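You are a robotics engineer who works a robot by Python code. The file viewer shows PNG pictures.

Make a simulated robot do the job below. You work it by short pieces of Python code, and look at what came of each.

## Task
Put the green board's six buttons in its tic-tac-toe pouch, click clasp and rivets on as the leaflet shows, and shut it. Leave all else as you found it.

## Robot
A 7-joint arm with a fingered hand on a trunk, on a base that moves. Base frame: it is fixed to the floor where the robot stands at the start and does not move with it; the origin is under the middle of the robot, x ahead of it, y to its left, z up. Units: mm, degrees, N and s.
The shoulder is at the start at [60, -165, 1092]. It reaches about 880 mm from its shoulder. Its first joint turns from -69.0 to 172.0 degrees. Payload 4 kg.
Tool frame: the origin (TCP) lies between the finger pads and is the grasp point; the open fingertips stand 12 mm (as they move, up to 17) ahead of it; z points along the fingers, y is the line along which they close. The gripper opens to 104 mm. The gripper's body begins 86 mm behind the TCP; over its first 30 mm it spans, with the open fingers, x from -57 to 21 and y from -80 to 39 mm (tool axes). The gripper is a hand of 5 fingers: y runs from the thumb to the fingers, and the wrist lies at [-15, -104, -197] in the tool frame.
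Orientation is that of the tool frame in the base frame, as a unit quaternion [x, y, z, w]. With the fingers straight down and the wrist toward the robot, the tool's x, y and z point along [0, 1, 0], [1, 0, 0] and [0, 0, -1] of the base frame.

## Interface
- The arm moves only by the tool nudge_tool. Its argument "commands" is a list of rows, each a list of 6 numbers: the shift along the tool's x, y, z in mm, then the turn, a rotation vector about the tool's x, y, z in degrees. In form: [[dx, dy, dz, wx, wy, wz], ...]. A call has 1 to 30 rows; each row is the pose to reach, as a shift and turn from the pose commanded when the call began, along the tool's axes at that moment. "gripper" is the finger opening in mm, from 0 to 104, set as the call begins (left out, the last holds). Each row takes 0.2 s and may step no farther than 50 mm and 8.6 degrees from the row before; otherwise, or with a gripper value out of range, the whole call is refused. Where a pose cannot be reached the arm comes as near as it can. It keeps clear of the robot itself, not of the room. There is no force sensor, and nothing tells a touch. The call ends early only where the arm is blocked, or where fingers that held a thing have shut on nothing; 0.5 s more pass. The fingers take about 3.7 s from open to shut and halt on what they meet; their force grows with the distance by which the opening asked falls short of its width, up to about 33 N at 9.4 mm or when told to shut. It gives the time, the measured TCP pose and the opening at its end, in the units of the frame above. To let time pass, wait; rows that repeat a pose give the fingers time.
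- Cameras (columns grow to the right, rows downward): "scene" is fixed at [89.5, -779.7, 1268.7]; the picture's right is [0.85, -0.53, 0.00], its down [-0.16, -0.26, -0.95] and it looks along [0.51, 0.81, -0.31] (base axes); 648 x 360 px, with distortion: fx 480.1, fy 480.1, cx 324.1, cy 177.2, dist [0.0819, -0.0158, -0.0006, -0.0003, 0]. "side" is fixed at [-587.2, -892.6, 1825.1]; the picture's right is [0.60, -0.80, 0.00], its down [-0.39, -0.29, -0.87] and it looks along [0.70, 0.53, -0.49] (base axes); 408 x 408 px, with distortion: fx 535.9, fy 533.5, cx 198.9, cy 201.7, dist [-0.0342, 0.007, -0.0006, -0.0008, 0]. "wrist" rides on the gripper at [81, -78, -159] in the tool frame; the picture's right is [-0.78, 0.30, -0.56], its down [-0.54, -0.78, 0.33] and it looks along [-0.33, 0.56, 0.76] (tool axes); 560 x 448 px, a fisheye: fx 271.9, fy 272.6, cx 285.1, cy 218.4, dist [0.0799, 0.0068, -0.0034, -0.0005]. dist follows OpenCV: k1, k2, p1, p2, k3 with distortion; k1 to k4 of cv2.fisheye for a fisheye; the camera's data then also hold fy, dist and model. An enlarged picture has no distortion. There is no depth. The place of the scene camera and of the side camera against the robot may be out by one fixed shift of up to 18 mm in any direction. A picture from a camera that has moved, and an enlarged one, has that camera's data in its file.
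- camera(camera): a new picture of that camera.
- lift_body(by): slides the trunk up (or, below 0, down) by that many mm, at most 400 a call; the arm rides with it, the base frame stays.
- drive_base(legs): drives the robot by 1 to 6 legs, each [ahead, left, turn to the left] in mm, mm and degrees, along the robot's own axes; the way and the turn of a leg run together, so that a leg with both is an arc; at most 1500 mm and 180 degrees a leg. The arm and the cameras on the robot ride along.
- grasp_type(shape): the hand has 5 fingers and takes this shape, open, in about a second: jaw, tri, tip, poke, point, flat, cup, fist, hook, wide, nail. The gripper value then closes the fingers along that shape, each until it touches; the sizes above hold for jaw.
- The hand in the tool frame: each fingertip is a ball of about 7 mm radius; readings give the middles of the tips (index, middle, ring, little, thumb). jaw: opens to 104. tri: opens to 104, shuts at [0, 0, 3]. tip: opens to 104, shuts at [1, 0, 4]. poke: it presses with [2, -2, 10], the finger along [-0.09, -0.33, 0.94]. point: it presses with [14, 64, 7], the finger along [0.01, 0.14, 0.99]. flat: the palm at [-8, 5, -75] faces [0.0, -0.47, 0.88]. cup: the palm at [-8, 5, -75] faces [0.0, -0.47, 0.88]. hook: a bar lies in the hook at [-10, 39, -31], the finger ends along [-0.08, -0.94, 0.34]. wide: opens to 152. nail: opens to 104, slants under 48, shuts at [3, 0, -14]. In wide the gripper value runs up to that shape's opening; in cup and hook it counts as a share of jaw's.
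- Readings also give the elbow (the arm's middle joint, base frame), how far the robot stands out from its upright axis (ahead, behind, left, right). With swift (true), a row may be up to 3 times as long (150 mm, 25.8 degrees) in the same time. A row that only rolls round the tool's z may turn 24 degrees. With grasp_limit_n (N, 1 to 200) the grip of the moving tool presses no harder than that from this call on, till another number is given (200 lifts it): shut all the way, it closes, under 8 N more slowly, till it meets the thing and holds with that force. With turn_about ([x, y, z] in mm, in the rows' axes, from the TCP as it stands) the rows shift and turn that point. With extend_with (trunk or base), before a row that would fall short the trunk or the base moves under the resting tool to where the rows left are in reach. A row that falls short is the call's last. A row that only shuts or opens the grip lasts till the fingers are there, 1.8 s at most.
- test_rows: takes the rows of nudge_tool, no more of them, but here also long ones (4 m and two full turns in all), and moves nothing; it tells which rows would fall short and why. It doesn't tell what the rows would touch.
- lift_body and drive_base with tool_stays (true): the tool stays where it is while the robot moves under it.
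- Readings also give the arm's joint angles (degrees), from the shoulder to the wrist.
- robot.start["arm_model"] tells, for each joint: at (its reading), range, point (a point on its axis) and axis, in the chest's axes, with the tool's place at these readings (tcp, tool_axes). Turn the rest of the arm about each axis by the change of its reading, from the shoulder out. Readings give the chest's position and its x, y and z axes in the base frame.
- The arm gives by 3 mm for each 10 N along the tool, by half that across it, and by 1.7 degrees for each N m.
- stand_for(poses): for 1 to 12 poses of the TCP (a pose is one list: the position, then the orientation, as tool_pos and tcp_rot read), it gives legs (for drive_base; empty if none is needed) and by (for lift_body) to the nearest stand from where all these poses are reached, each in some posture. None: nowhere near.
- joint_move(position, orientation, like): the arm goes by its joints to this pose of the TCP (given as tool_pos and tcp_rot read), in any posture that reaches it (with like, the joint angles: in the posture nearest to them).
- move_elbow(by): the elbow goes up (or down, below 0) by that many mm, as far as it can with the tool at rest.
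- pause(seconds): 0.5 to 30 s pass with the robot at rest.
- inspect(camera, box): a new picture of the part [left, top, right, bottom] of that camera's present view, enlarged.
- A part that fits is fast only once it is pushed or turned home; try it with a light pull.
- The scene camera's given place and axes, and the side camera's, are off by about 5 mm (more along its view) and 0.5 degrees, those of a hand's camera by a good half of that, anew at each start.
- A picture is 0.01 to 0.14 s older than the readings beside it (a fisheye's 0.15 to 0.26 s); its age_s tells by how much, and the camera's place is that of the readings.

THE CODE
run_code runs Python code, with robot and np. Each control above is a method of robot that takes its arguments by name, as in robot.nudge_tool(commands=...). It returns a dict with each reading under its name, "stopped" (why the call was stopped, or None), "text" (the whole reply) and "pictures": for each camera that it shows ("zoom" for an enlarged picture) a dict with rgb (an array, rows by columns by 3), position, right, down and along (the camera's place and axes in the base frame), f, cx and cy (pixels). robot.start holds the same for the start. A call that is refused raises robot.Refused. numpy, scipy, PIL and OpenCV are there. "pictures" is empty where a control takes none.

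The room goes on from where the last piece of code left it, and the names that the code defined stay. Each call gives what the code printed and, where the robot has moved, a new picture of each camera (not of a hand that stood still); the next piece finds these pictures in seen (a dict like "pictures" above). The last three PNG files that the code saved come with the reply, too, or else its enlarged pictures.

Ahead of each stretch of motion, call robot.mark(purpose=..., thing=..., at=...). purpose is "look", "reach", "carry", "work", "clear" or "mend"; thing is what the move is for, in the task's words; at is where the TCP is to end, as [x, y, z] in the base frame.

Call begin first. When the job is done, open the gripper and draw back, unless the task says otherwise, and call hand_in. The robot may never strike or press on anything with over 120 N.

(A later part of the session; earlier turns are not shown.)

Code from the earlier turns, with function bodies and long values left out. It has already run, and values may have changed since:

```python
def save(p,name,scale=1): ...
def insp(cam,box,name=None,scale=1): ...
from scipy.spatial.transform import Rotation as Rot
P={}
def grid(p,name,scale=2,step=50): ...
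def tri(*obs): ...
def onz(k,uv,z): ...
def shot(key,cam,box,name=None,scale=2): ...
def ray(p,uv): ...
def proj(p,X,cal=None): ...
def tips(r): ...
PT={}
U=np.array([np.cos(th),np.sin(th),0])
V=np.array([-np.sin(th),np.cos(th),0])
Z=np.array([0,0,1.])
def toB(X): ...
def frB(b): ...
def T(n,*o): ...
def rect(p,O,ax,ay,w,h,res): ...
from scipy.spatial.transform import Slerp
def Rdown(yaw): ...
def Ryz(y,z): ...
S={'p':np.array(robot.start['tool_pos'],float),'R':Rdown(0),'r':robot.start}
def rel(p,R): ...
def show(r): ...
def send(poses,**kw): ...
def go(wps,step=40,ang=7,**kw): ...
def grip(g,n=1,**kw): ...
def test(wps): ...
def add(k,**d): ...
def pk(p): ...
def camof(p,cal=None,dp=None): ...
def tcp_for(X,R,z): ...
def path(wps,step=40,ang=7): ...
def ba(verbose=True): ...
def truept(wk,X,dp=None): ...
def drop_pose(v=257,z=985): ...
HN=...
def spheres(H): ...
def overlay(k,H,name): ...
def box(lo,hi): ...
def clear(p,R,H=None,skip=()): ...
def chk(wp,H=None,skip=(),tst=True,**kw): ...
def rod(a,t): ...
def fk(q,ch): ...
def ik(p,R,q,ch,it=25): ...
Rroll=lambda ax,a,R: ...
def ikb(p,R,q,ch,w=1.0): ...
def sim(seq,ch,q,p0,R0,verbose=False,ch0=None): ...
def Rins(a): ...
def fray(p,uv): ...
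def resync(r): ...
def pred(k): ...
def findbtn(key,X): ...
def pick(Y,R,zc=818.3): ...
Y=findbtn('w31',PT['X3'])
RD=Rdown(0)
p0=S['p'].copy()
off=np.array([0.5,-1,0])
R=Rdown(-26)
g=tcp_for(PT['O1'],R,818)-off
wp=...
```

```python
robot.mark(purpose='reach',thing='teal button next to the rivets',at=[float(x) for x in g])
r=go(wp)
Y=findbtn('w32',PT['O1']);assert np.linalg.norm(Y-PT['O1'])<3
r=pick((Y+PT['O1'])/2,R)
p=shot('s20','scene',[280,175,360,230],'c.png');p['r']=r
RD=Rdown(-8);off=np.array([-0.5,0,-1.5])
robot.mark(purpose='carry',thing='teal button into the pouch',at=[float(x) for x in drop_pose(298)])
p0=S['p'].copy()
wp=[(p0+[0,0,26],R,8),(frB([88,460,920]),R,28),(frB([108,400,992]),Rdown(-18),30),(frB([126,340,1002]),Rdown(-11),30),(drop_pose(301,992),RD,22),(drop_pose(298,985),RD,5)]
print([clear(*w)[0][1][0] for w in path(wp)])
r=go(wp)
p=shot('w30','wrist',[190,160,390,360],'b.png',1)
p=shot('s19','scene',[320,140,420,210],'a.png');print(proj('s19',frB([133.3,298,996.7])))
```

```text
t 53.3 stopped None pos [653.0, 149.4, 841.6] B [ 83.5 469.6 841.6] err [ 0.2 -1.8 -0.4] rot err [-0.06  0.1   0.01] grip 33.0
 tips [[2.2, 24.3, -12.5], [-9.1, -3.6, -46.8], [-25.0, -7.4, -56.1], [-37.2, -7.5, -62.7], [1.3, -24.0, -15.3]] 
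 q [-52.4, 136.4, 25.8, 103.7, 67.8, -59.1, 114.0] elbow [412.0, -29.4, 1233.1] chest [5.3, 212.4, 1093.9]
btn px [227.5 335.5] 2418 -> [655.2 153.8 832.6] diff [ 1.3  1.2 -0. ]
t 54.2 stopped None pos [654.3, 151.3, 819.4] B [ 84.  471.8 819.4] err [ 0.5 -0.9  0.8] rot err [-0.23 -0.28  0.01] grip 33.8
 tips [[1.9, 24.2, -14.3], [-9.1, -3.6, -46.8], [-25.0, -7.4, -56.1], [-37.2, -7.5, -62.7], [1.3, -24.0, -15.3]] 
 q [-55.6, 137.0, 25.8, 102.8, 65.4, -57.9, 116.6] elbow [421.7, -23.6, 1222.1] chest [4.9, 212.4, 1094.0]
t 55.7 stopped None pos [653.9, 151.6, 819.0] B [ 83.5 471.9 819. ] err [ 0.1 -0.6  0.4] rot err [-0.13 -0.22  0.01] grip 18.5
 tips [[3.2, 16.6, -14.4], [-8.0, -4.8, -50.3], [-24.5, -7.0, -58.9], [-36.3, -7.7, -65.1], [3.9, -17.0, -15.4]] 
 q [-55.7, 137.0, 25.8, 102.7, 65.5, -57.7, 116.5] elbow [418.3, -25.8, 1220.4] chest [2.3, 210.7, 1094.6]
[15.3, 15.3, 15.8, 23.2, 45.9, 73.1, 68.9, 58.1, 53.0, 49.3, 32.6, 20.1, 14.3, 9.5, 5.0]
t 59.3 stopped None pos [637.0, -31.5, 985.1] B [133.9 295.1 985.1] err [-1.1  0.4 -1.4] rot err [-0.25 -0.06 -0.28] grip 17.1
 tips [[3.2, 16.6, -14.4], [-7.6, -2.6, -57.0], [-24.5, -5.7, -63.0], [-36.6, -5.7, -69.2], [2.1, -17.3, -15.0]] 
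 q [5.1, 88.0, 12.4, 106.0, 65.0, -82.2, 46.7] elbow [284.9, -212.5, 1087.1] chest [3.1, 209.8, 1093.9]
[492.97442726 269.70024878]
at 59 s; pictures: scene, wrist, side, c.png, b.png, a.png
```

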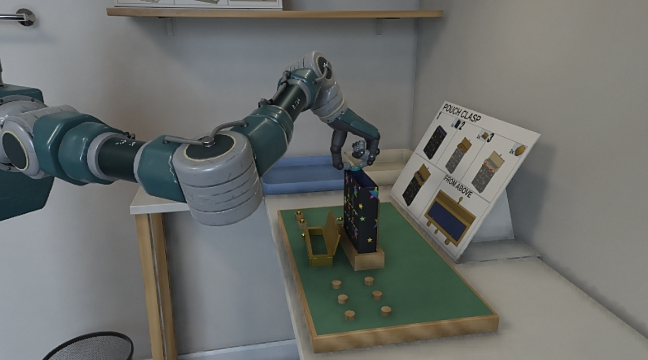

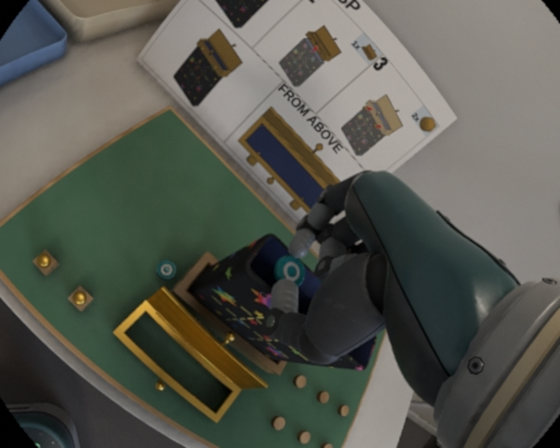

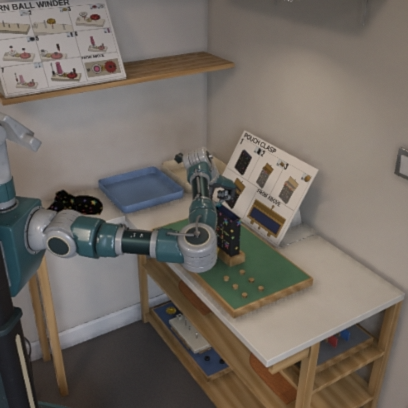

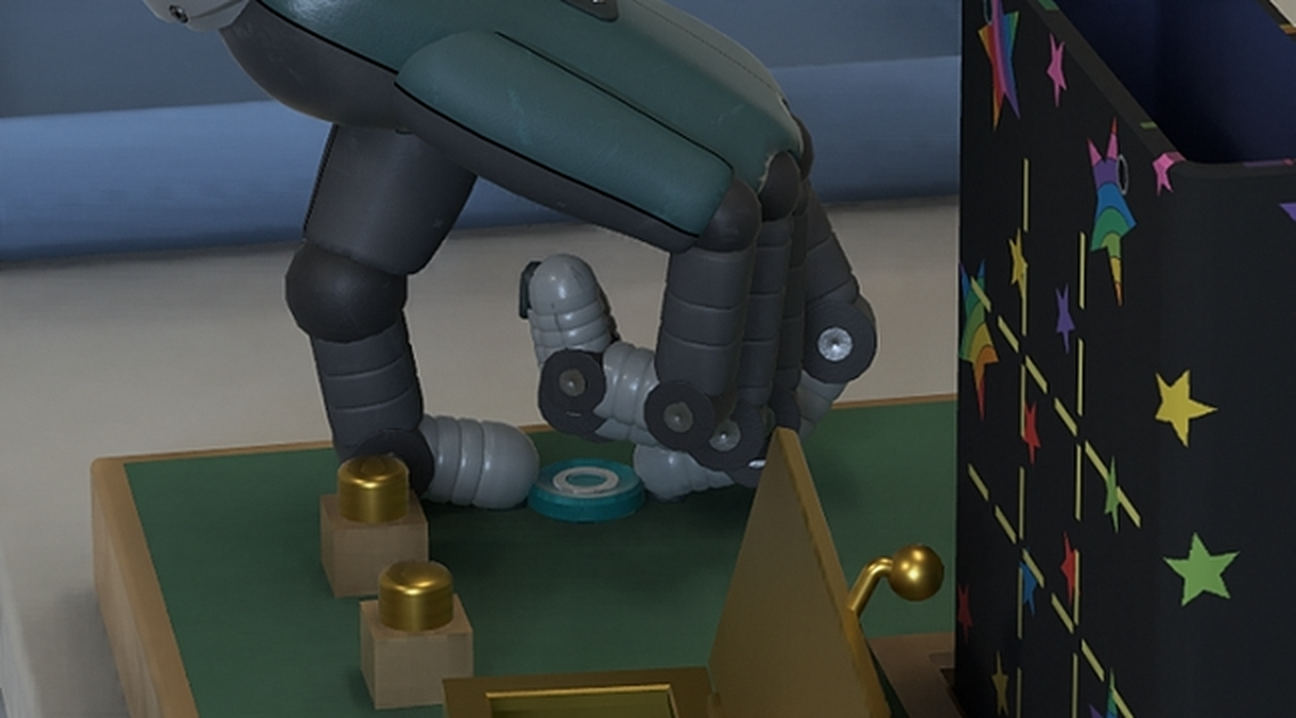

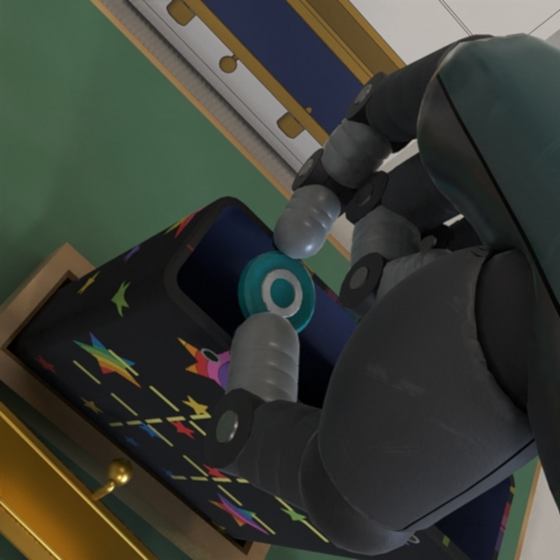

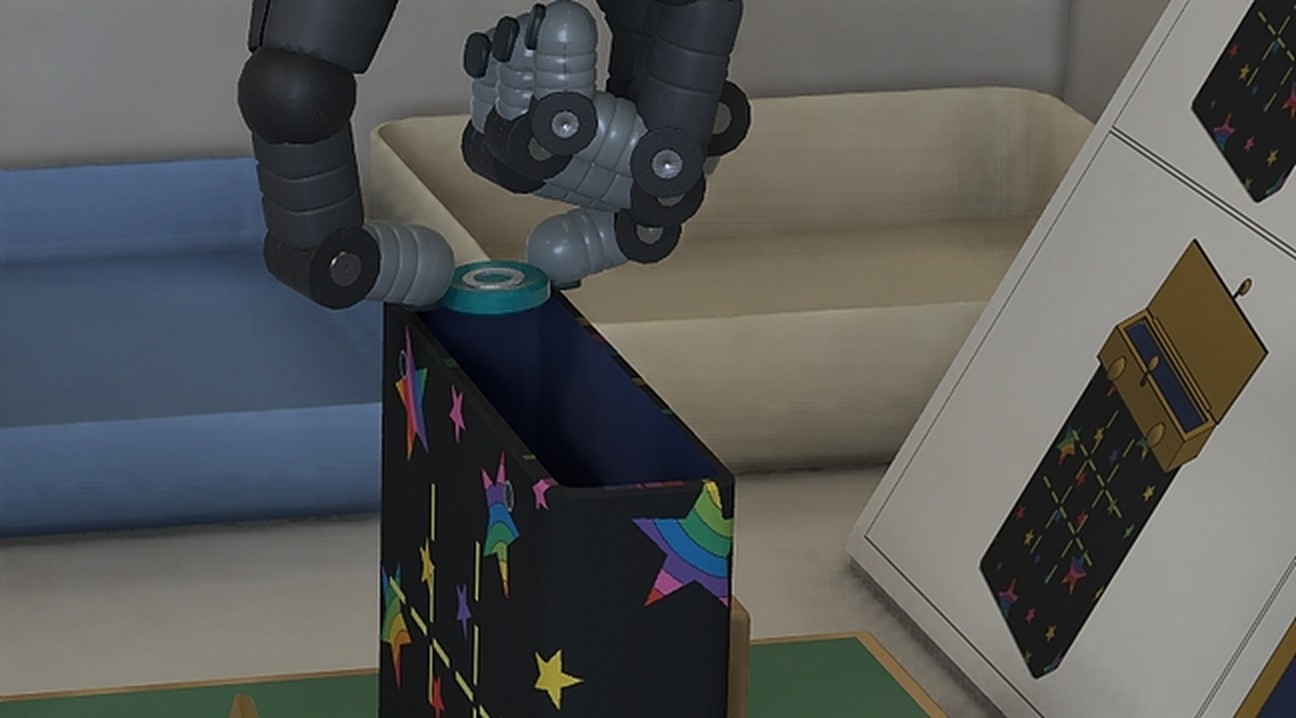

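```python
r=grip(33,1)
REST=HN[6:]
HO=[((0.7,-59.2,2),(1,-56,-16),8),((1,-56,-16),(2,-48,-52),10),((2,-48,-52),(3,-42,-100),15),((1,59,3.8),(3,57,-14),8),((3,57,-14),(7,49,-38),9.5),((7,49,-38),(11,25,-82),11)]+REST
HP=[((0,-10,-25),(2,-35,-22),10),((2,-35,-22),(2,-41,-52),10),((2,-41,-52),(3,-42,-100),15),((14,63,0),(14,60,-18),8),((14,60,-18),(13,50,-42),9.5),((13,50,-42),(11,25,-82),11)]+REST
ch=r['chest position']+[24.7];q=r['joint angles']
tipW=PT['O3']+[0,0,7]
for nm,H,tp in [('thumb104',HO,(0.7,-59.2,2)),('index104',HO,(1,59,3.8)),('point',HP,(14,63,0))]:
    C,Rr=spheres(H);far=np.linalg.norm(C-tp,axis=1)>25;res=[]
    for yaw in range(-60,21,10):
        for roll in [10,20,30,40]:
            for pit in [-10,-6,0,8,15,25]:
                R=Rdown(yaw)*Rot.from_euler('yx',[-roll,-pit],degrees=True);p=tipW-R.apply(tp)
                zmin=((p+R.apply(C))[:,2]-Rr)[far].min()-828
                if zmin<7: continue
                cl=[c for c in clear(p,R,H)];res.append((cl[0][1][0],cl[1][1][0],yaw,roll,pit,round(zmin),cl[0][0],cl[1][0],toB(p+R.apply([-15,-104,-197])).tolist()))
    print(nm)
    for roll in [10,20,30,40]:
        for x in sorted([x for x in res if x[3]==roll],key=lambda x:-(min(x[0],9)+0.3*min(x[1],15)-0.02*abs(x[2]+10)))[:3]: print('  ',x)
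```

```text
t 60.8 stopped None pos [636.9, -31.6, 985.2] B [133.8 294.9 985.2] err [-1.2  0.3 -1.3] rot err [-0.25 -0.06 -0.28] grip 32.8
 tips [[1.9, 24.5, -13.5], [-8.5, -4.2, -47.5], [-24.5, -7.6, -56.6], [-36.6, -7.3, -61.2], [2.3, -25.3, -15.6]] 
 q [5.1, 88.1, 12.4, 106.0, 65.1, -82.2, 46.7] elbow [284.9, -212.5, 1087.1] chest [3.1, 209.7, 1094.0]
thumb104
   (-3.0, 6.2, 0, 10, 8, 18, 'pouch', 'back', [48.5, 344.8, 1030.2])
   (-4.0, 1.7, -10, 10, 8, 18, 'pouch', 'back', [48.2, 357.8, 1030.2])
   (-6.3, 9.5, 10, 10, 8, 18, 'pouch', 'holder', [51.1, 332.1, 1030.2])
   (9.5, 17.9, -10, 20, 8, 18, 'holder', 'pouch', [42.5, 391.5, 1023.9])
   (9.5, 18.4, 0, 20, 8, 18, 'holder', 'pouch', [37.0, 377.0, 1023.9])
   (9.5, 16.5, 10, 20, 8, 18, 'holder', 'lid', [34.1, 361.8, 1023.9])
   (9.5, 21.0, -10, 30, 8, 18, 'holder', 'pouch', [37.9, 423.8, 1011.8])
   (9.5, 21.0, -10, 30, 15, 28, 'holder', 'pouch', [17.8, 419.9, 1002.1])
   (9.5, 16.3, -10, 30, 25, 27, 'holder', 'pouch', [-8.6, 414.7, 984.0])
   (9.5, 21.0, -10, 40, 8, 19, 'holder', 'pouch', [34.5, 453.7, 994.3])
   (9.5, 21.0, -10, 40, 15, 25, 'holder', 'pouch', [16.5, 450.2, 985.0])
   (9.5, 21.0, -10, 40, 25, 25, 'holder', 'pouch', [-7.0, 445.5, 968.0])
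index104
   (-4.8, 7.8, -40, 10, -10, 26, 'lid', 'pouch', [9.8, 411.7, 1065.4])
   (-4.7, 6.6, -50, 10, -10, 26, 'lid', 'r1', [21.7, 430.4, 1065.4])
   (-4.1, 2.6, -30, 10, -10, 26, 'lid', 'pouch', [1.3, 391.2, 1065.4])
   (2.4, 5.9, -60, 20, -10, 26, 'lid', 'r2', [57.5, 474.3, 1059.1])
   (0.4, 6.5, -50, 20, -10, 26, 'lid', 'r1', [37.4, 461.1, 1059.1])
   (-1.0, 9.5, -40, 20, -10, 26, 'lid', 'holder', [19.9, 444.7, 1059.1])
   (6.1, 9.5, -40, 30, -10, 26, 'lid', 'holder', [28.5, 476.5, 1047.1])
   (6.5, 8.5, -50, 30, -10, 26, 'r1', 'lid', [51.4, 491.0, 1047.1])
   (5.7, 9.5, -60, 30, -10, 26, 'r2', 'holder', [76.5, 501.2, 1047.1])
   (9.5, 11.5, -40, 40, -10, 23, 'holder', 'r1', [35.4, 506.2, 1029.5])
   (9.5, 10.4, -30, 40, -10, 23, 'holder', 'lid', [10.1, 488.7, 1029.5])
   (9.4, 9.5, -30, 40, -6, 18, 'lid', 'holder', [-2.7, 490.7, 1019.9])
point
   (0.1, 3.3, -60, 10, 0, 25, 'lid', 'r1', [-3.9, 462.1, 1038.7])
   (-2.5, 9.5, -60, 10, -6, 32, 'lid', 'holder', [13.0, 448.5, 1055.0])
   (-4.0, 9.5, -60, 10, -10, 33, 'lid', 'holder', [25.0, 438.8, 1064.7])
   (3.0, 5.0, -60, 20, 0, 26, 'lid', 'r1', [17.7, 489.0, 1034.7])
   (-0.3, 9.5, -60, 20, -6, 31, 'lid', 'holder', [34.3, 475.6, 1051.1])
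   (1.0, 3.9, -50, 20, 0, 26, 'lid', 'r1', [-4.3, 468.7, 1034.7])
   (6.4, 6.6, -60, 30, 0, 27, 'lid', 'r1', [38.6, 514.9, 1024.7])
   (4.7, 9.5, -60, 30, -10, 29, 'lid', 'holder', [65.6, 493.1, 1050.9])
   (4.5, 9.5, -60, 30, -6, 29, 'lid', 'holder', [54.4, 502.2, 1041.2])
   (9.5, 12.8, -60, 40, -6, 26, 'holder', 'lid', [72.6, 527.3, 1025.7])
   (9.5, 12.6, -60, 40, -10, 26, 'holder', 'lid', [82.9, 519.0, 1035.6])
   (9.5, 10.0, -50, 40, -10, 26, 'holder', 'lid', [54.7, 509.6, 1035.6])
at 61 s; pictures: scene, wrist, side
```

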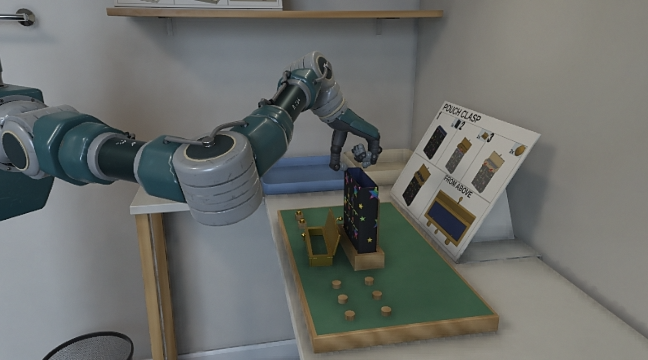

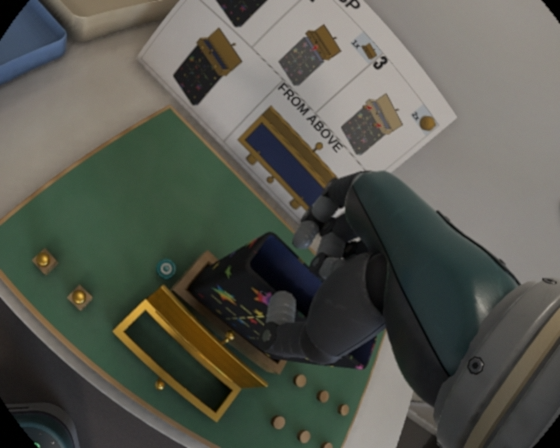

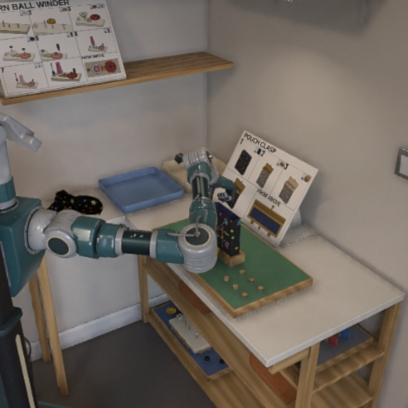

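```python
H80=[((0.7,-47,2.3),(1,-48,-16),8),((1,-48,-16),(2,-45,-52),10),((2,-45,-52),(3,-42,-100),15),((1,47,3.8),(3,50,-14),8),((3,50,-14),(7,47,-38),9.5),((7,47,-38),(11,25,-82),11)]+REST
tp=np.array([0.7,-47,2.3])
RT=Rdown(-8)*Rot.from_euler('yx',[-26,-5],degrees=True)
g=tipW-RT.apply(tp)-np.array([-0.5,-0.5,-1])
wp=[(frB([140,330,1000]),Rdown(-8)*Rot.from_euler('y',-4,degrees=True),22),(frB([160,398,965]),Rdown(-8)*Rot.from_euler('yx',[-20,-4],degrees=True),30),(g+V*28+Z*70,RT,25),(g+V*2+Z*17,RT,18),(g+Z*12,RT,5)]
chk(wp+[(g,RT,6),(g+V*46,RT,15)],H80)
```

```text
[137.3 314.2 997.6] [('pouch', (16.9, [1.0, -47.0, 2.0])), ('back', (32.1, [1.0, 47.0, 4.0]))]
[141.2 336.3 999.5] [('pouch', (13.8, [1.0, -47.0, 2.0])), ('back', (43.7, [1.0, 47.0, 4.0]))]
[148.8 368.6 989.6] [('pouch', (28.3, [1.0, -47.0, 2.0])), ('back', (58.5, [1.0, -47.0, 2.0]))]
[157.3 394.7 972.6] [('pouch', (52.1, [1.0, -47.0, 2.0])), ('back', (67.5, [1.0, -47.0, 2.0]))]
[163.2 397.4 952.6] [('pouch', (52.6, [-39.0, 2.0, -49.0])), ('lid', (63.9, [1.0, -47.0, 2.0]))]
[167.6 394.2 926.4] [('lid', (45.4, [1.0, -47.0, 2.0])), ('pouch', (47.9, [-39.0, 2.0, -49.0]))]
[168.2 389.2 905.6] [('lid', (33.7, [1.0, -47.0, 2.0])), ('pouch', (44.3, [-39.0, 2.0, -49.0]))]
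[168.2 379.9 886.6] [('lid', (27.3, [1.0, -48.0, -16.0])), ('holder', (32.1, [1.0, -47.0, 2.0]))]
[168.2 370.6 871.3] [('holder', (17.1, [1.0, -47.0, 2.0])), ('lid', (21.1, [1.0, -48.0, -16.0]))]
[168.2 365.9 862.7] [('holder', (11.4, [1.0, -47.0, 2.0])), ('lid', (20.1, [1.0, -48.0, -22.0]))]
[168.2 364.6 858.2] [('holder', (10.1, [1.0, -47.0, 2.0])), ('lid', (20.2, [1.0, -48.0, -22.0]))]
[168.2 364.6 850.8] [('holder', (10.1, [1.0, -47.0, 2.0])), ('lid', (20.6, [2.0, -45.0, -52.0]))]
[168.2 364.7 847.1] [('holder', (10.2, [1.0, -47.0, 2.0])), ('lid', (20.7, [2.0, -45.0, -52.0]))]
[168.2 372.  847.1] [('holder', (17.5, [1.0, -47.0, 2.0])), ('lid', (26.6, [1.0, -48.0, -16.0]))]
[168.2 388.5 847.1] [('holder', (34.0, [1.0, -47.0, 2.0])), ('lid', (37.9, [1.0, -48.0, -16.0]))]
[168.2 410.6 847.1] [('holder', (56.1, [1.0, -47.0, 2.0])), ('lid', (56.2, [1.0, -47.0, 2.0]))]
every row is in reach
at 61 s; pictures: scene, wrist, side
```

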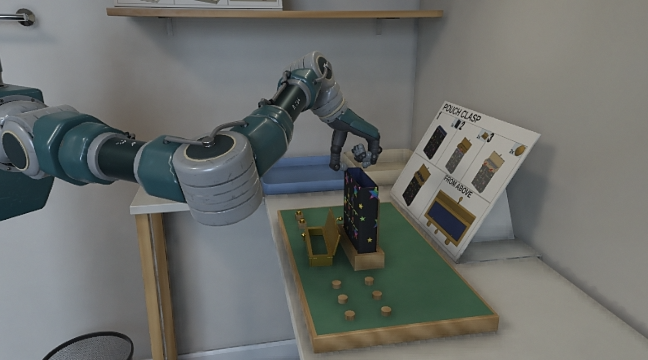

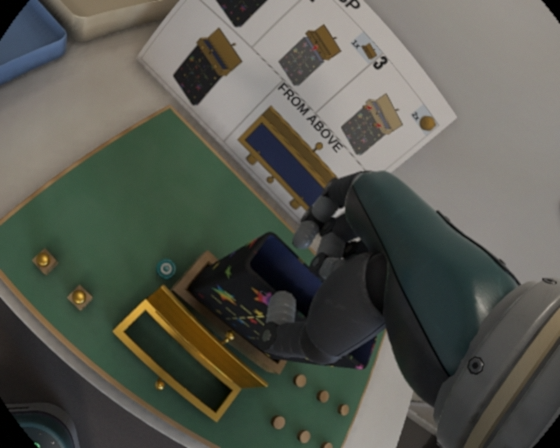

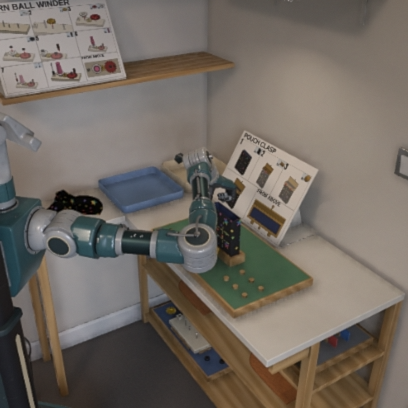

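```python
robot.mark(purpose='reach',thing='last teal button, close beside the pouch',at=[float(x) for x in g])
wp[0]=(frB([140,328,1003]),wp[0][1],22)
r=go(wp,gripper=80)
print(toB(tips(r)),toB(PT['O3']))
p=shot('w33','wrist',[195,260,335,400],'a.png');pred('w33');print(proj('w33',tips(r)[4]))
p=shot('s21','scene',[290,150,420,250],'b.png')
p=shot('d21','side',[165,180,245,260],'c.png',3)
```

```text
t 63.4 stopped None pos [694.0, 21.1, 857.9] B [168.  364.7 857.9] err [-0.1  0.2 -1.2] rot err [-0.22  0.29 -0.17] grip 81.4
 tips [[-0.8, 46.7, 4.6], [-8.5, -4.2, -47.5], [-24.3, -6.9, -55.8], [-36.6, -7.3, -61.2], [-0.7, -48.0, 2.7]] 
 q [-49.0, 130.8, 17.8, 98.2, 58.1, -61.7, 81.8] elbow [396.5, -65.6, 1226.2] chest [3.7, 210.9, 1093.1]
[[214.3 372.6 858. ]
 [157.2 375.9 903.8]
 [155.8 364.8 917.9]
 [156.5 356.1 928.1]
 [122.  352.2 851.8]] [122.6 353.  832.6]
{'O3': [354.0, 566.0]}
[519.72621991 600.16631794]
at 63 s; pictures: scene, wrist, side, a.png, b.png, c.png
```

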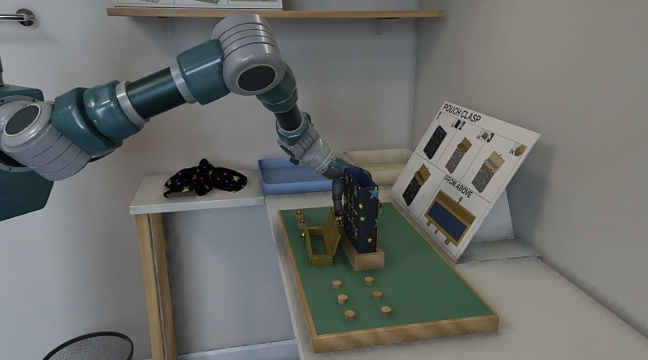

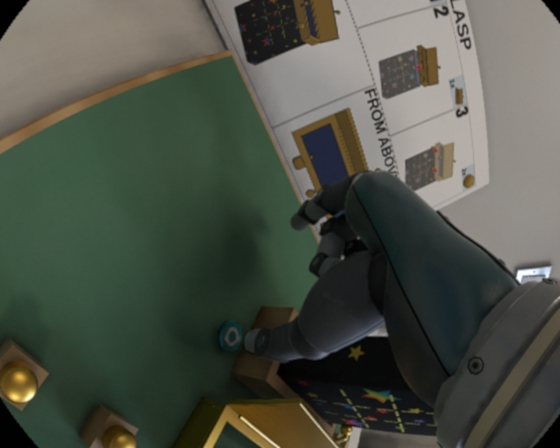

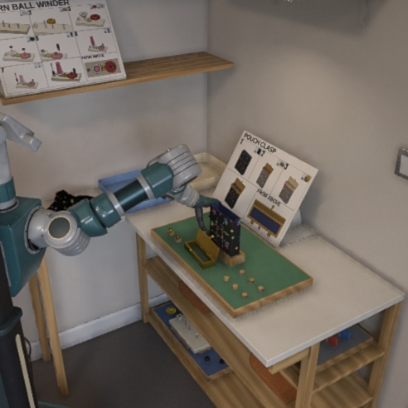

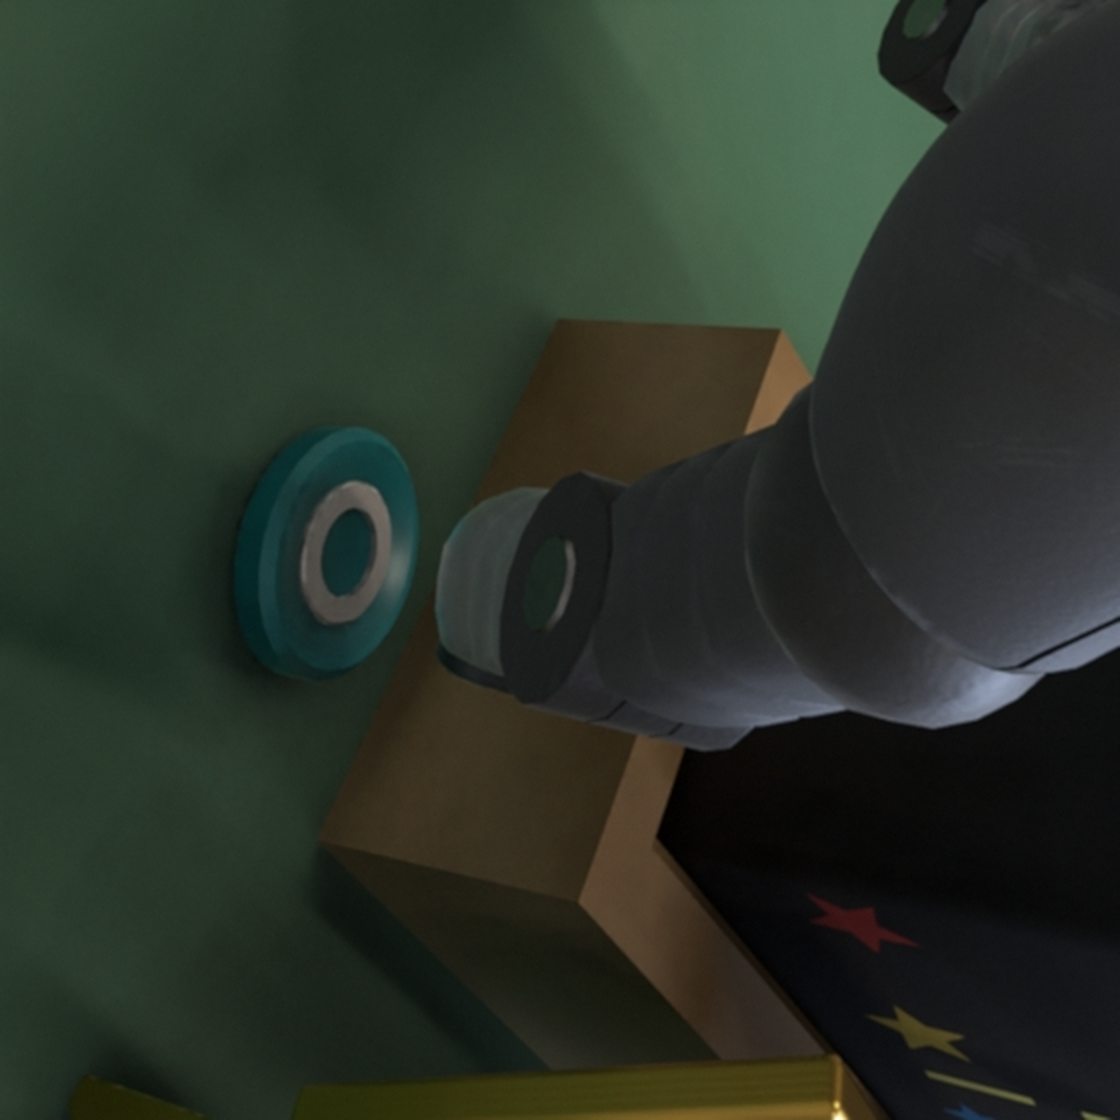

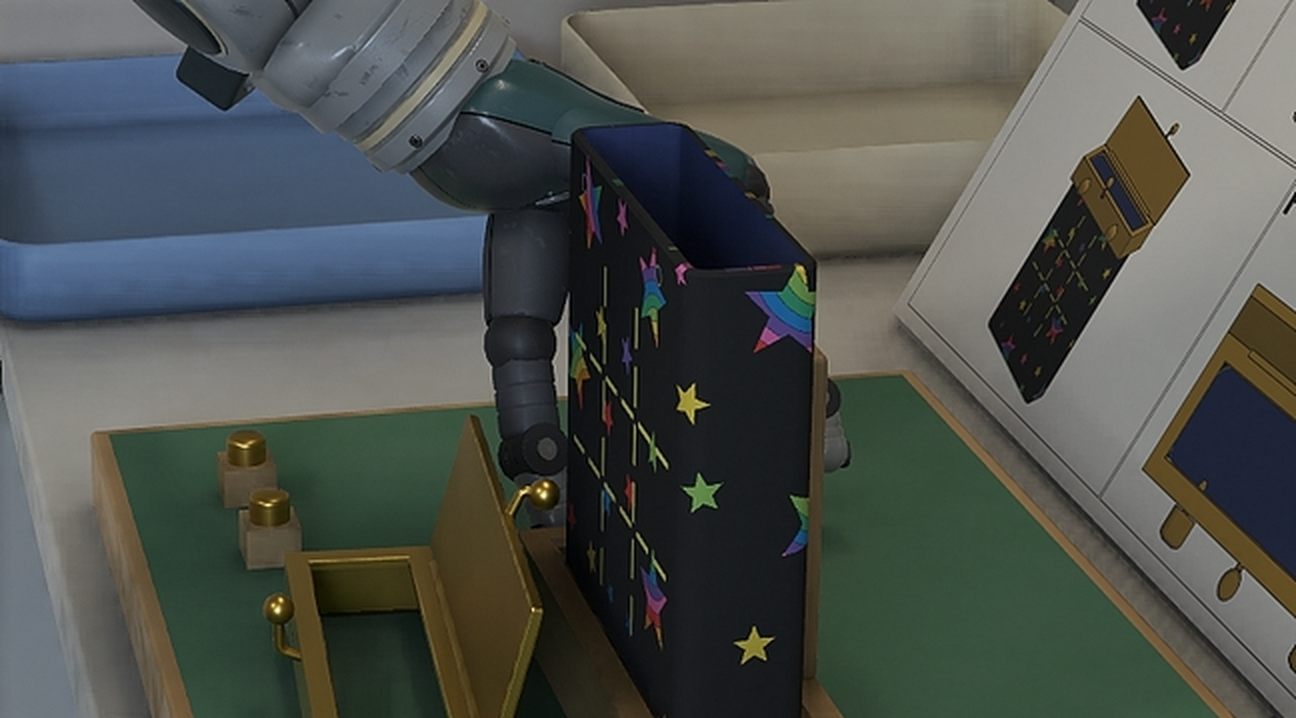

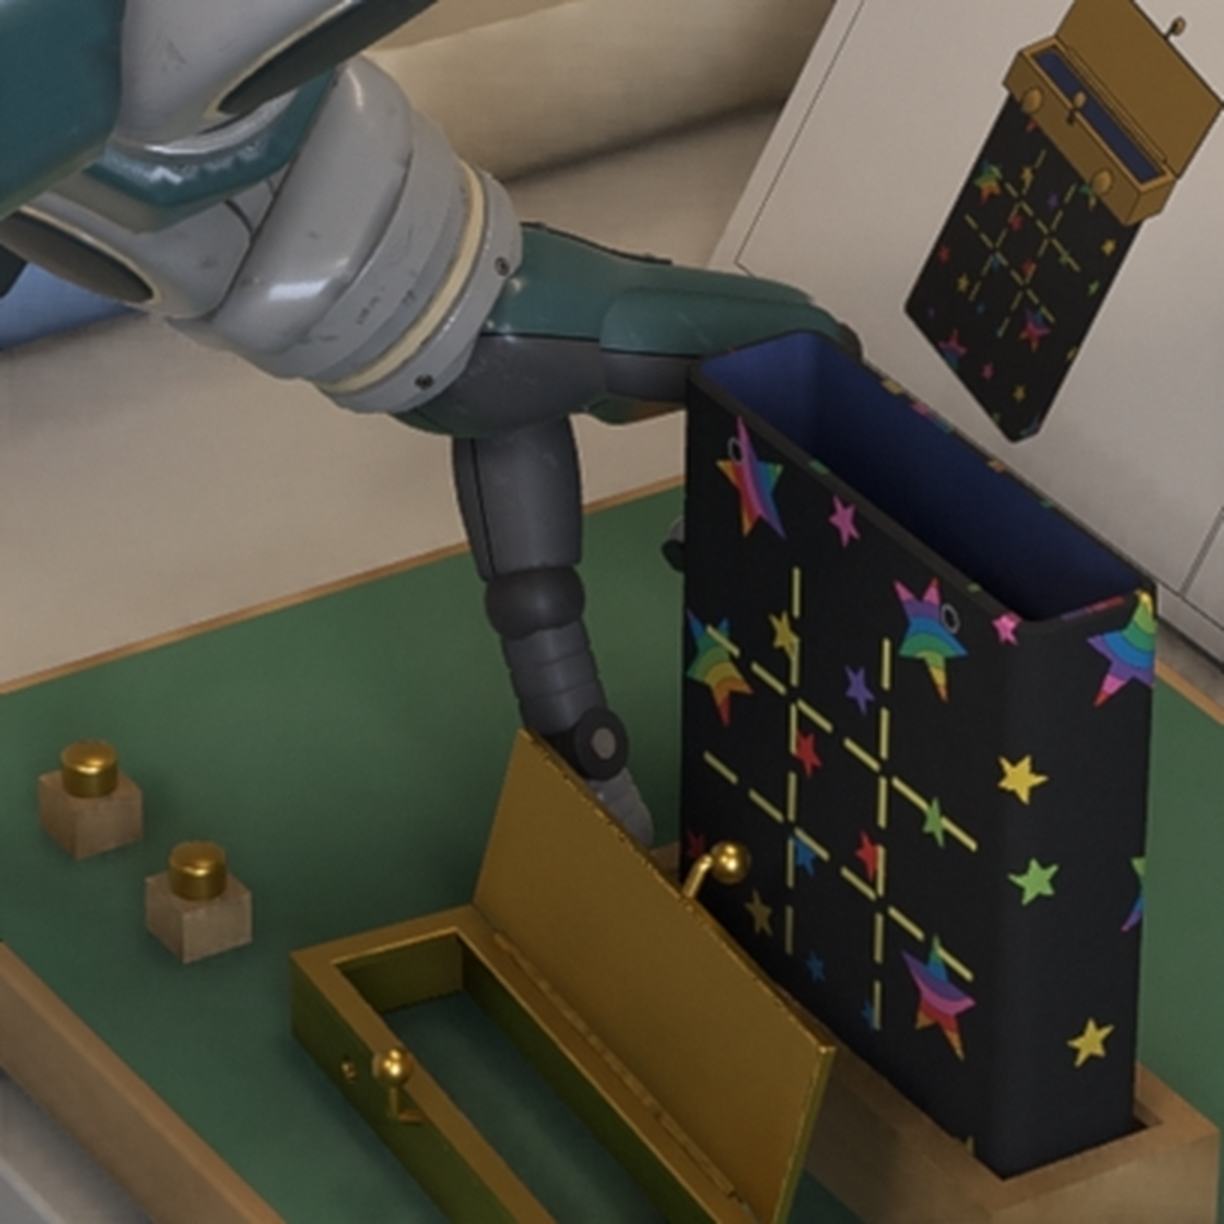

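```python
print(toB(onz('w33',(347,552),832.6)))
g=S['p']+U*1.2-Z*14.5
robot.mark(purpose='work',thing='slide the last teal button away from the pouch',at=[float(x) for x in g+V*48])
r=go([(g+Z*4,RT,10),(g,RT,3)])
print(toB(tips(r))[4])
p=shot('w34','wrist',[195,260,335,400],'a.png',1)
```

```text
[123.  354.6 832.6]
t 64.5 stopped None pos [696.0, 21.2, 846.8] B [169.9 365.5 846.8] err [0.8 0.7 2.2] rot err [-0.03  0.46 -0.12] grip 80.9
 tips [[-0.8, 46.7, 4.6], [-8.5, -4.2, -47.5], [-24.3, -6.9, -55.8], [-36.6, -7.3, -61.2], [-3.6, -48.5, 3.3]] 
 q [-51.3, 131.2, 18.3, 96.9, 57.7, -60.8, 82.7] elbow [402.0, -59.6, 1222.0] chest [1.7, 210.8, 1093.2]
[123.9 350.1 841.6]
at 64 s; pictures: scene, wrist, side, a.png
```

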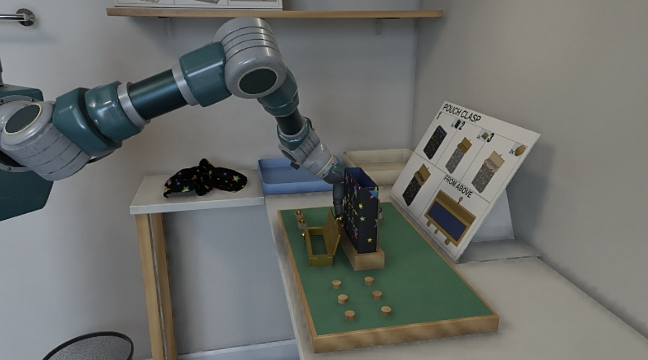

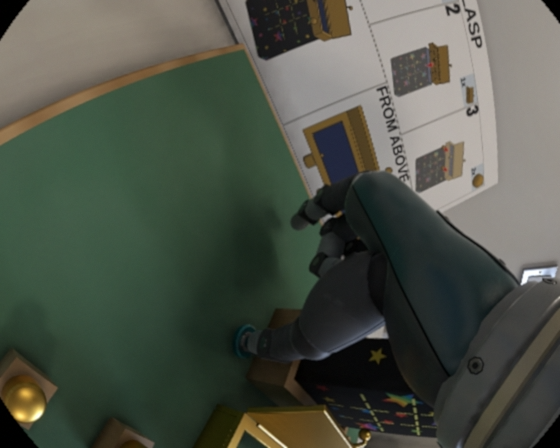

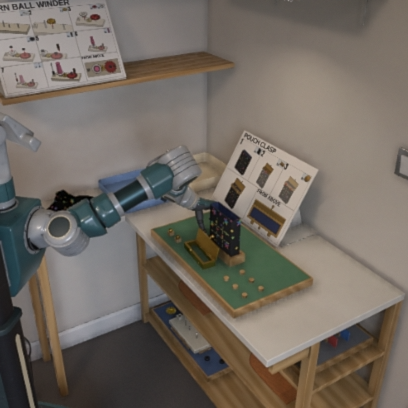

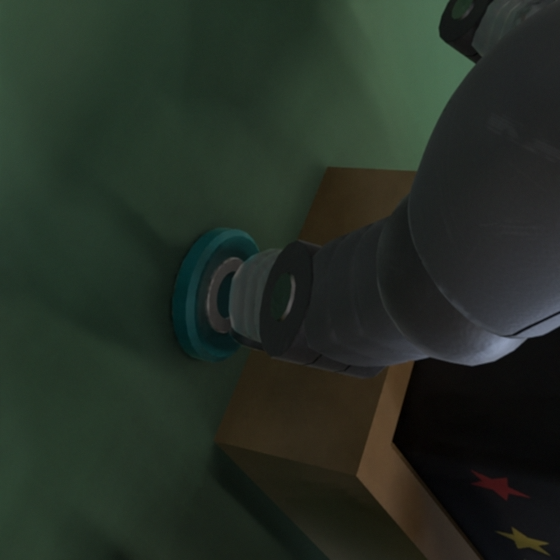

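```python
r=go([(S['p']+V*14+Z*1.3,RT,7)])
print(toB(tips(r))[4])
p=shot('w34','wrist',[195,260,335,400],'a.png',1)
```

```text
t 65.6 stopped None pos [700.5, 34.2, 848.2] B [169.4 379.3 848.2] err [0.2 0.6 2.3] rot err [-0.05  0.34  0.07] grip 82.3
 tips [[-0.8, 46.7, 4.6], [-8.5, -4.2, -47.5], [-24.3, -6.9, -55.8], [-36.6, -7.3, -61.2], [-2.4, -47.9, 3.5]] 
 q [-52.6, 132.9, 19.6, 95.7, 58.9, -60.9, 82.8] elbow [409.3, -50.0, 1224.2] chest [1.5, 210.8, 1093.1]
[123.9 364.8 842.2]
at 66 s; pictures: scene, wrist, side, a.png
```

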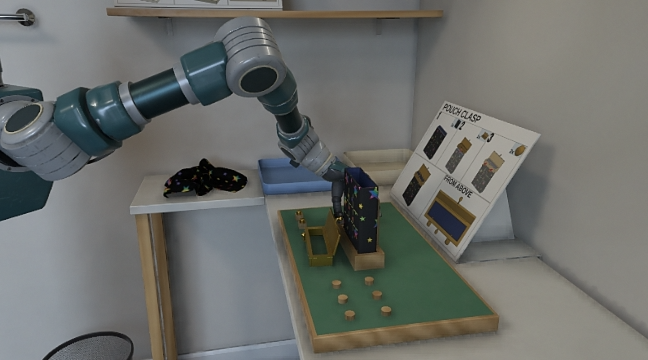

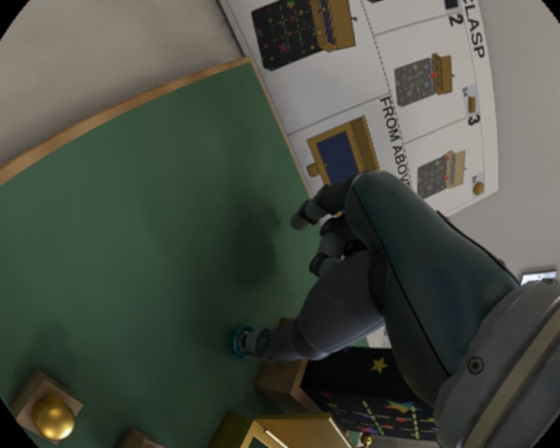

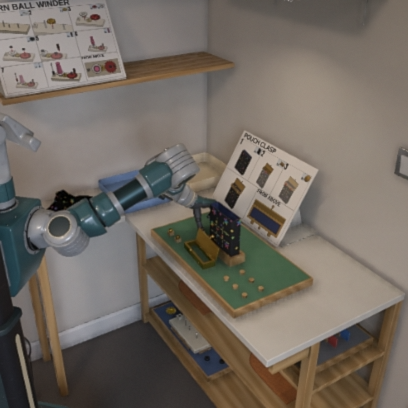

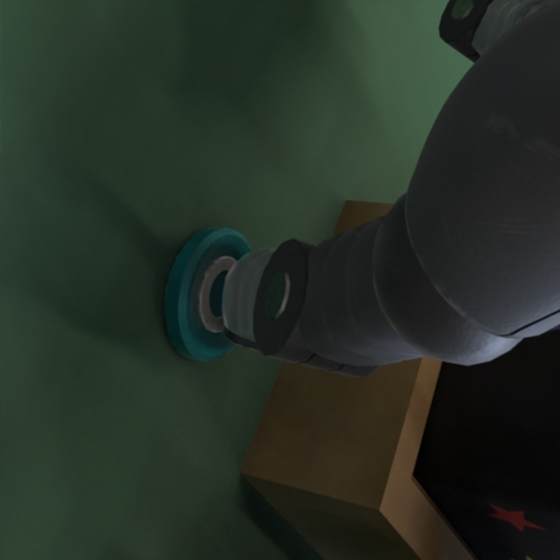

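```python
r=go([(S['p']+V*38+Z*0.5,RT,10)])
print(toB(tips(r))[4])
p=shot('w34','wrist',[195,260,335,400],'a.png',1)
Y0=tips(r)[4]+V*3.8-U*0.8;Y0[2]=832.6
R=Rdown(-18);g=tcp_for(Y0,R,818)
robot.mark(purpose='reach',thing='last teal button',at=[float(x) for x in g])
r=go([(S['p']+Z*12,RT,12)])
wp=[(g+Z*42+U*15+V*4,Slerp([0,1],Rot.concatenate([RT,R]))(0.7),10),(g+Z*30,R,8),(g+Z*25,R,4)]
chk(wp,H80,tst=False);print(clear(g,R)[:2])
r=go(wp,gripper=33)
Y=findbtn('w35',Y0);print(toB(Y))
```

```text
t 66.8 stopped None pos [714.4, 68.9, 849.5] B [169.8 416.6 849.5] err [ 0.4 -0.1  3.1] rot err [-0.02  0.51  0.12] grip 81.1
 tips [[-0.8, 46.7, 4.6], [-8.5, -4.2, -47.5], [-24.3, -6.9, -55.8], [-36.6, -7.3, -61.2], [0.8, -46.7, 3.2]] 
 q [-56.6, 137.9, 23.2, 91.4, 62.6, -61.4, 82.4] elbow [420.7, -19.8, 1216.7] chest [1.4, 211.1, 1093.1]
[124.9 405.3 842.6]
t 67.7 stopped None pos [714.0, 67.0, 856.6] B [170.1 414.7 856.6] err [ 0.  -2.  -1.8] rot err [-0.04  0.16  0.04] grip 80.5
 tips [[-0.8, 46.7, 4.6], [-8.5, -4.2, -47.5], [-24.3, -6.9, -55.8], [-36.6, -7.3, -61.2], [2.7, -47.8, 2.5]] 
 q [-55.1, 137.5, 23.0, 92.2, 62.7, -62.0, 82.2] elbow [418.5, -22.4, 1222.1] chest [4.4, 211.3, 1092.5]
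[158.6 414.6 859.5] [('r1', (54.8, [1.0, -48.0, -16.0])), ('lid', (55.1, [1.0, -47.0, 2.0]))]
[149.  412.7 859.9] [('r1', (46.7, [1.0, -48.0, -16.0])), ('r2', (51.1, [1.0, -48.0, -16.0]))]
[140.8 410.9 860. ] [('r1', (38.5, [1.0, -47.0, 2.0])), ('pouch', (44.5, [-45.0, 12.0, -97.0]))]
[133.1 409.  857.7] [('r1', (30.5, [1.0, -47.0, 2.0])), ('pouch', (36.3, [-46.0, 17.0, -94.0]))]
[126.5 407.2 851.8] [('r1', (23.6, [1.0, -47.0, 2.0])), ('pouch', (29.1, [-46.0, 22.0, -92.0]))]
[124.7 406.7 846.8] [('r1', (21.3, [1.0, -48.0, -16.0])), ('pouch', (24.9, [-46.0, 22.0, -92.0]))]
[124.7 406.7 843. ] [('r1', (20.0, [1.0, -48.0, -16.0])), ('pouch', (24.9, [-46.0, 22.0, -92.0]))]
[('holder', (18.7, [-45.0, 25.0, -48.0])), ('r1', (23.7, [3.0, -43.0, -14.0]))]
t 69.5 stopped None pos [668.4, 76.3, 841.8] B [124.2 406.9 841.8] err [-0.4  0.4 -1.2] rot err [0.   0.   0.18] grip 31.9
 tips [[2.1, 20.1, -14.0], [-9.0, -4.8, -47.9], [-24.3, -6.9, -55.8], [-37.1, -7.8, -63.2], [0.9, -24.6, -16.1]] 
 q [-48.0, 120.2, 24.4, 103.6, 60.9, -55.0, 95.3] elbow [375.1, -115.2, 1198.7] chest [3.5, 210.7, 1093.1]
btn px [227.9 350.5] 2431 -> [667.9  78.8 832.6] diff [-1.2  0.4  0. ]
[122.9 409.1 832.6]
at 70 s; pictures: scene, wrist, side, a.png, c.png
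```

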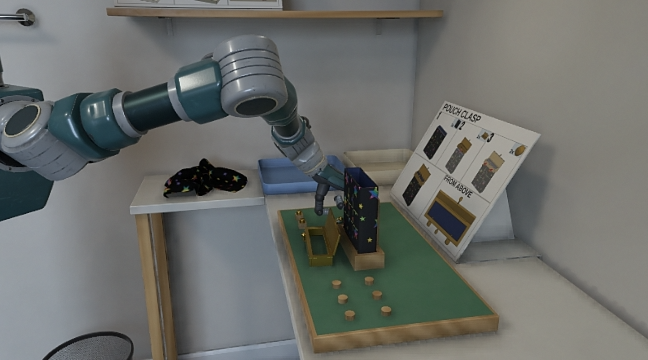

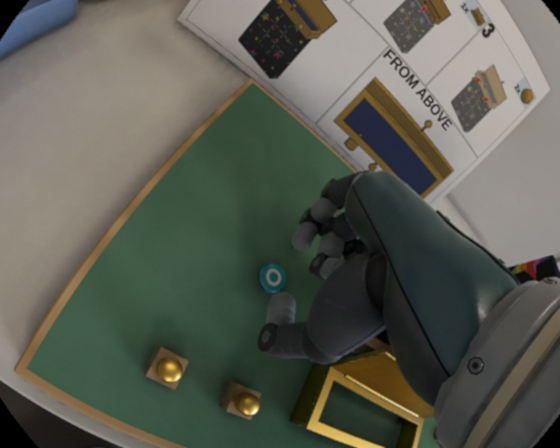

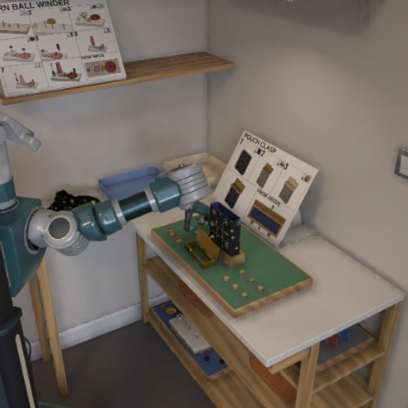

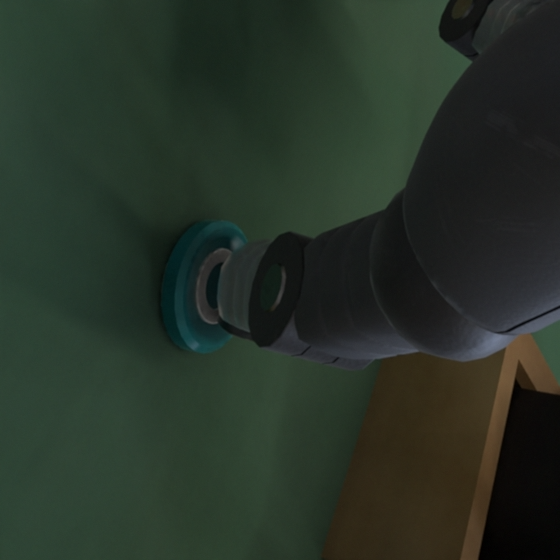

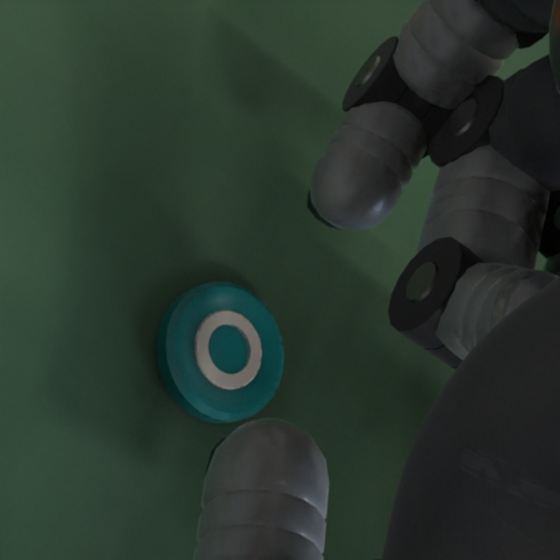

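```python
p=shot('w36','wrist',[135,335,275,435],'d.png')
r=pick(Y,R,818.0)
RD=Rdown(30);off=np.array([-0.8,0.3,-1.5])
robot.mark(purpose='carry',thing='last teal button into the pouch',at=[float(x) for x in drop_pose(260)])
p0=S['p'].copy()
wp=[(p0+[0,0,26],R,8),(p0+[0,0,110],R,28),(frB([125,392,992]),Rdown(-12),30),(frB([131,330,1004]),Rdown(8),30),(drop_pose(263,992),RD,22),(drop_pose(260,985),RD,5)]
print([clear(*w)[0][1][0] for w in path(wp)])
r=go(wp)
p=shot('w30','wrist',[190,160,390,360],'b.png',1)
p=shot('s19','scene',[320,140,420,210],'a.png');print(proj('s19',frB([133.3,260,996.7])))
save(P['w36'],'d.png',2)
```

```text
t 70.5 stopped None pos [666.8, 74.4, 820.5] B [123.4 404.6 820.5] err [-1.1 -1.5  1.5] rot err [-0.09 -0.07  0.18] grip 33.0
 tips [[2.0, 22.9, -13.6], [-8.6, -3.9, -47.5], [-24.6, -7.4, -54.8], [-36.5, -8.3, -61.4], [0.9, -24.1, -15.2]] 
 q [-51.6, 120.8, 24.6, 102.9, 58.0, -53.1, 98.5] elbow [381.7, -110.7, 1193.0] chest [2.2, 210.3, 1093.6]
t 72.0 stopped None pos [667.3, 74.5, 820.8] B [123.9 404.9 820.8] err [-0.6 -1.4  1.8] rot err [-0.03 -0.16  0.18] grip 17.3
 tips [[2.7, 15.0, -13.2], [-8.4, -4.0, -51.4], [-25.1, -6.5, -58.9], [-35.5, -7.9, -64.9], [2.3, -17.0, -14.6]] 
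 q [-51.6, 120.8, 24.6, 102.8, 58.0, -53.1, 98.4] elbow [381.7, -110.7, 1193.0] chest [2.2, 210.3, 1093.5]
[19.9, 22.3, 23.3, 24.7, 24.7, 27.9, 30.3, 45.6, 51.2, 34.3, 22.8, 21.3, 17.8, 13.1, 8.8, 4.0]
t 75.6 stopped None pos [627.8, -67.4, 986.2] B [138.2 258.3 986.2] err [ 1.1 -0.5 -0.3] rot err [0.06 0.1  0.1 ] grip 16.1
 tips [[2.4, 14.8, -13.3], [-8.6, -3.2, -57.3], [-25.5, -6.3, -64.3], [-36.1, -6.8, -68.9], [2.3, -17.0, -14.6]] 
 q [-0.9, 76.3, 32.6, 94.0, 81.8, -85.1, -8.0] elbow [276.6, -208.8, 1021.5] chest [2.8, 209.7, 1093.5]
[544.41009668 326.1797765 ]
at 76 s; pictures: scene, wrist, side, b.png, a.png, d.png
```

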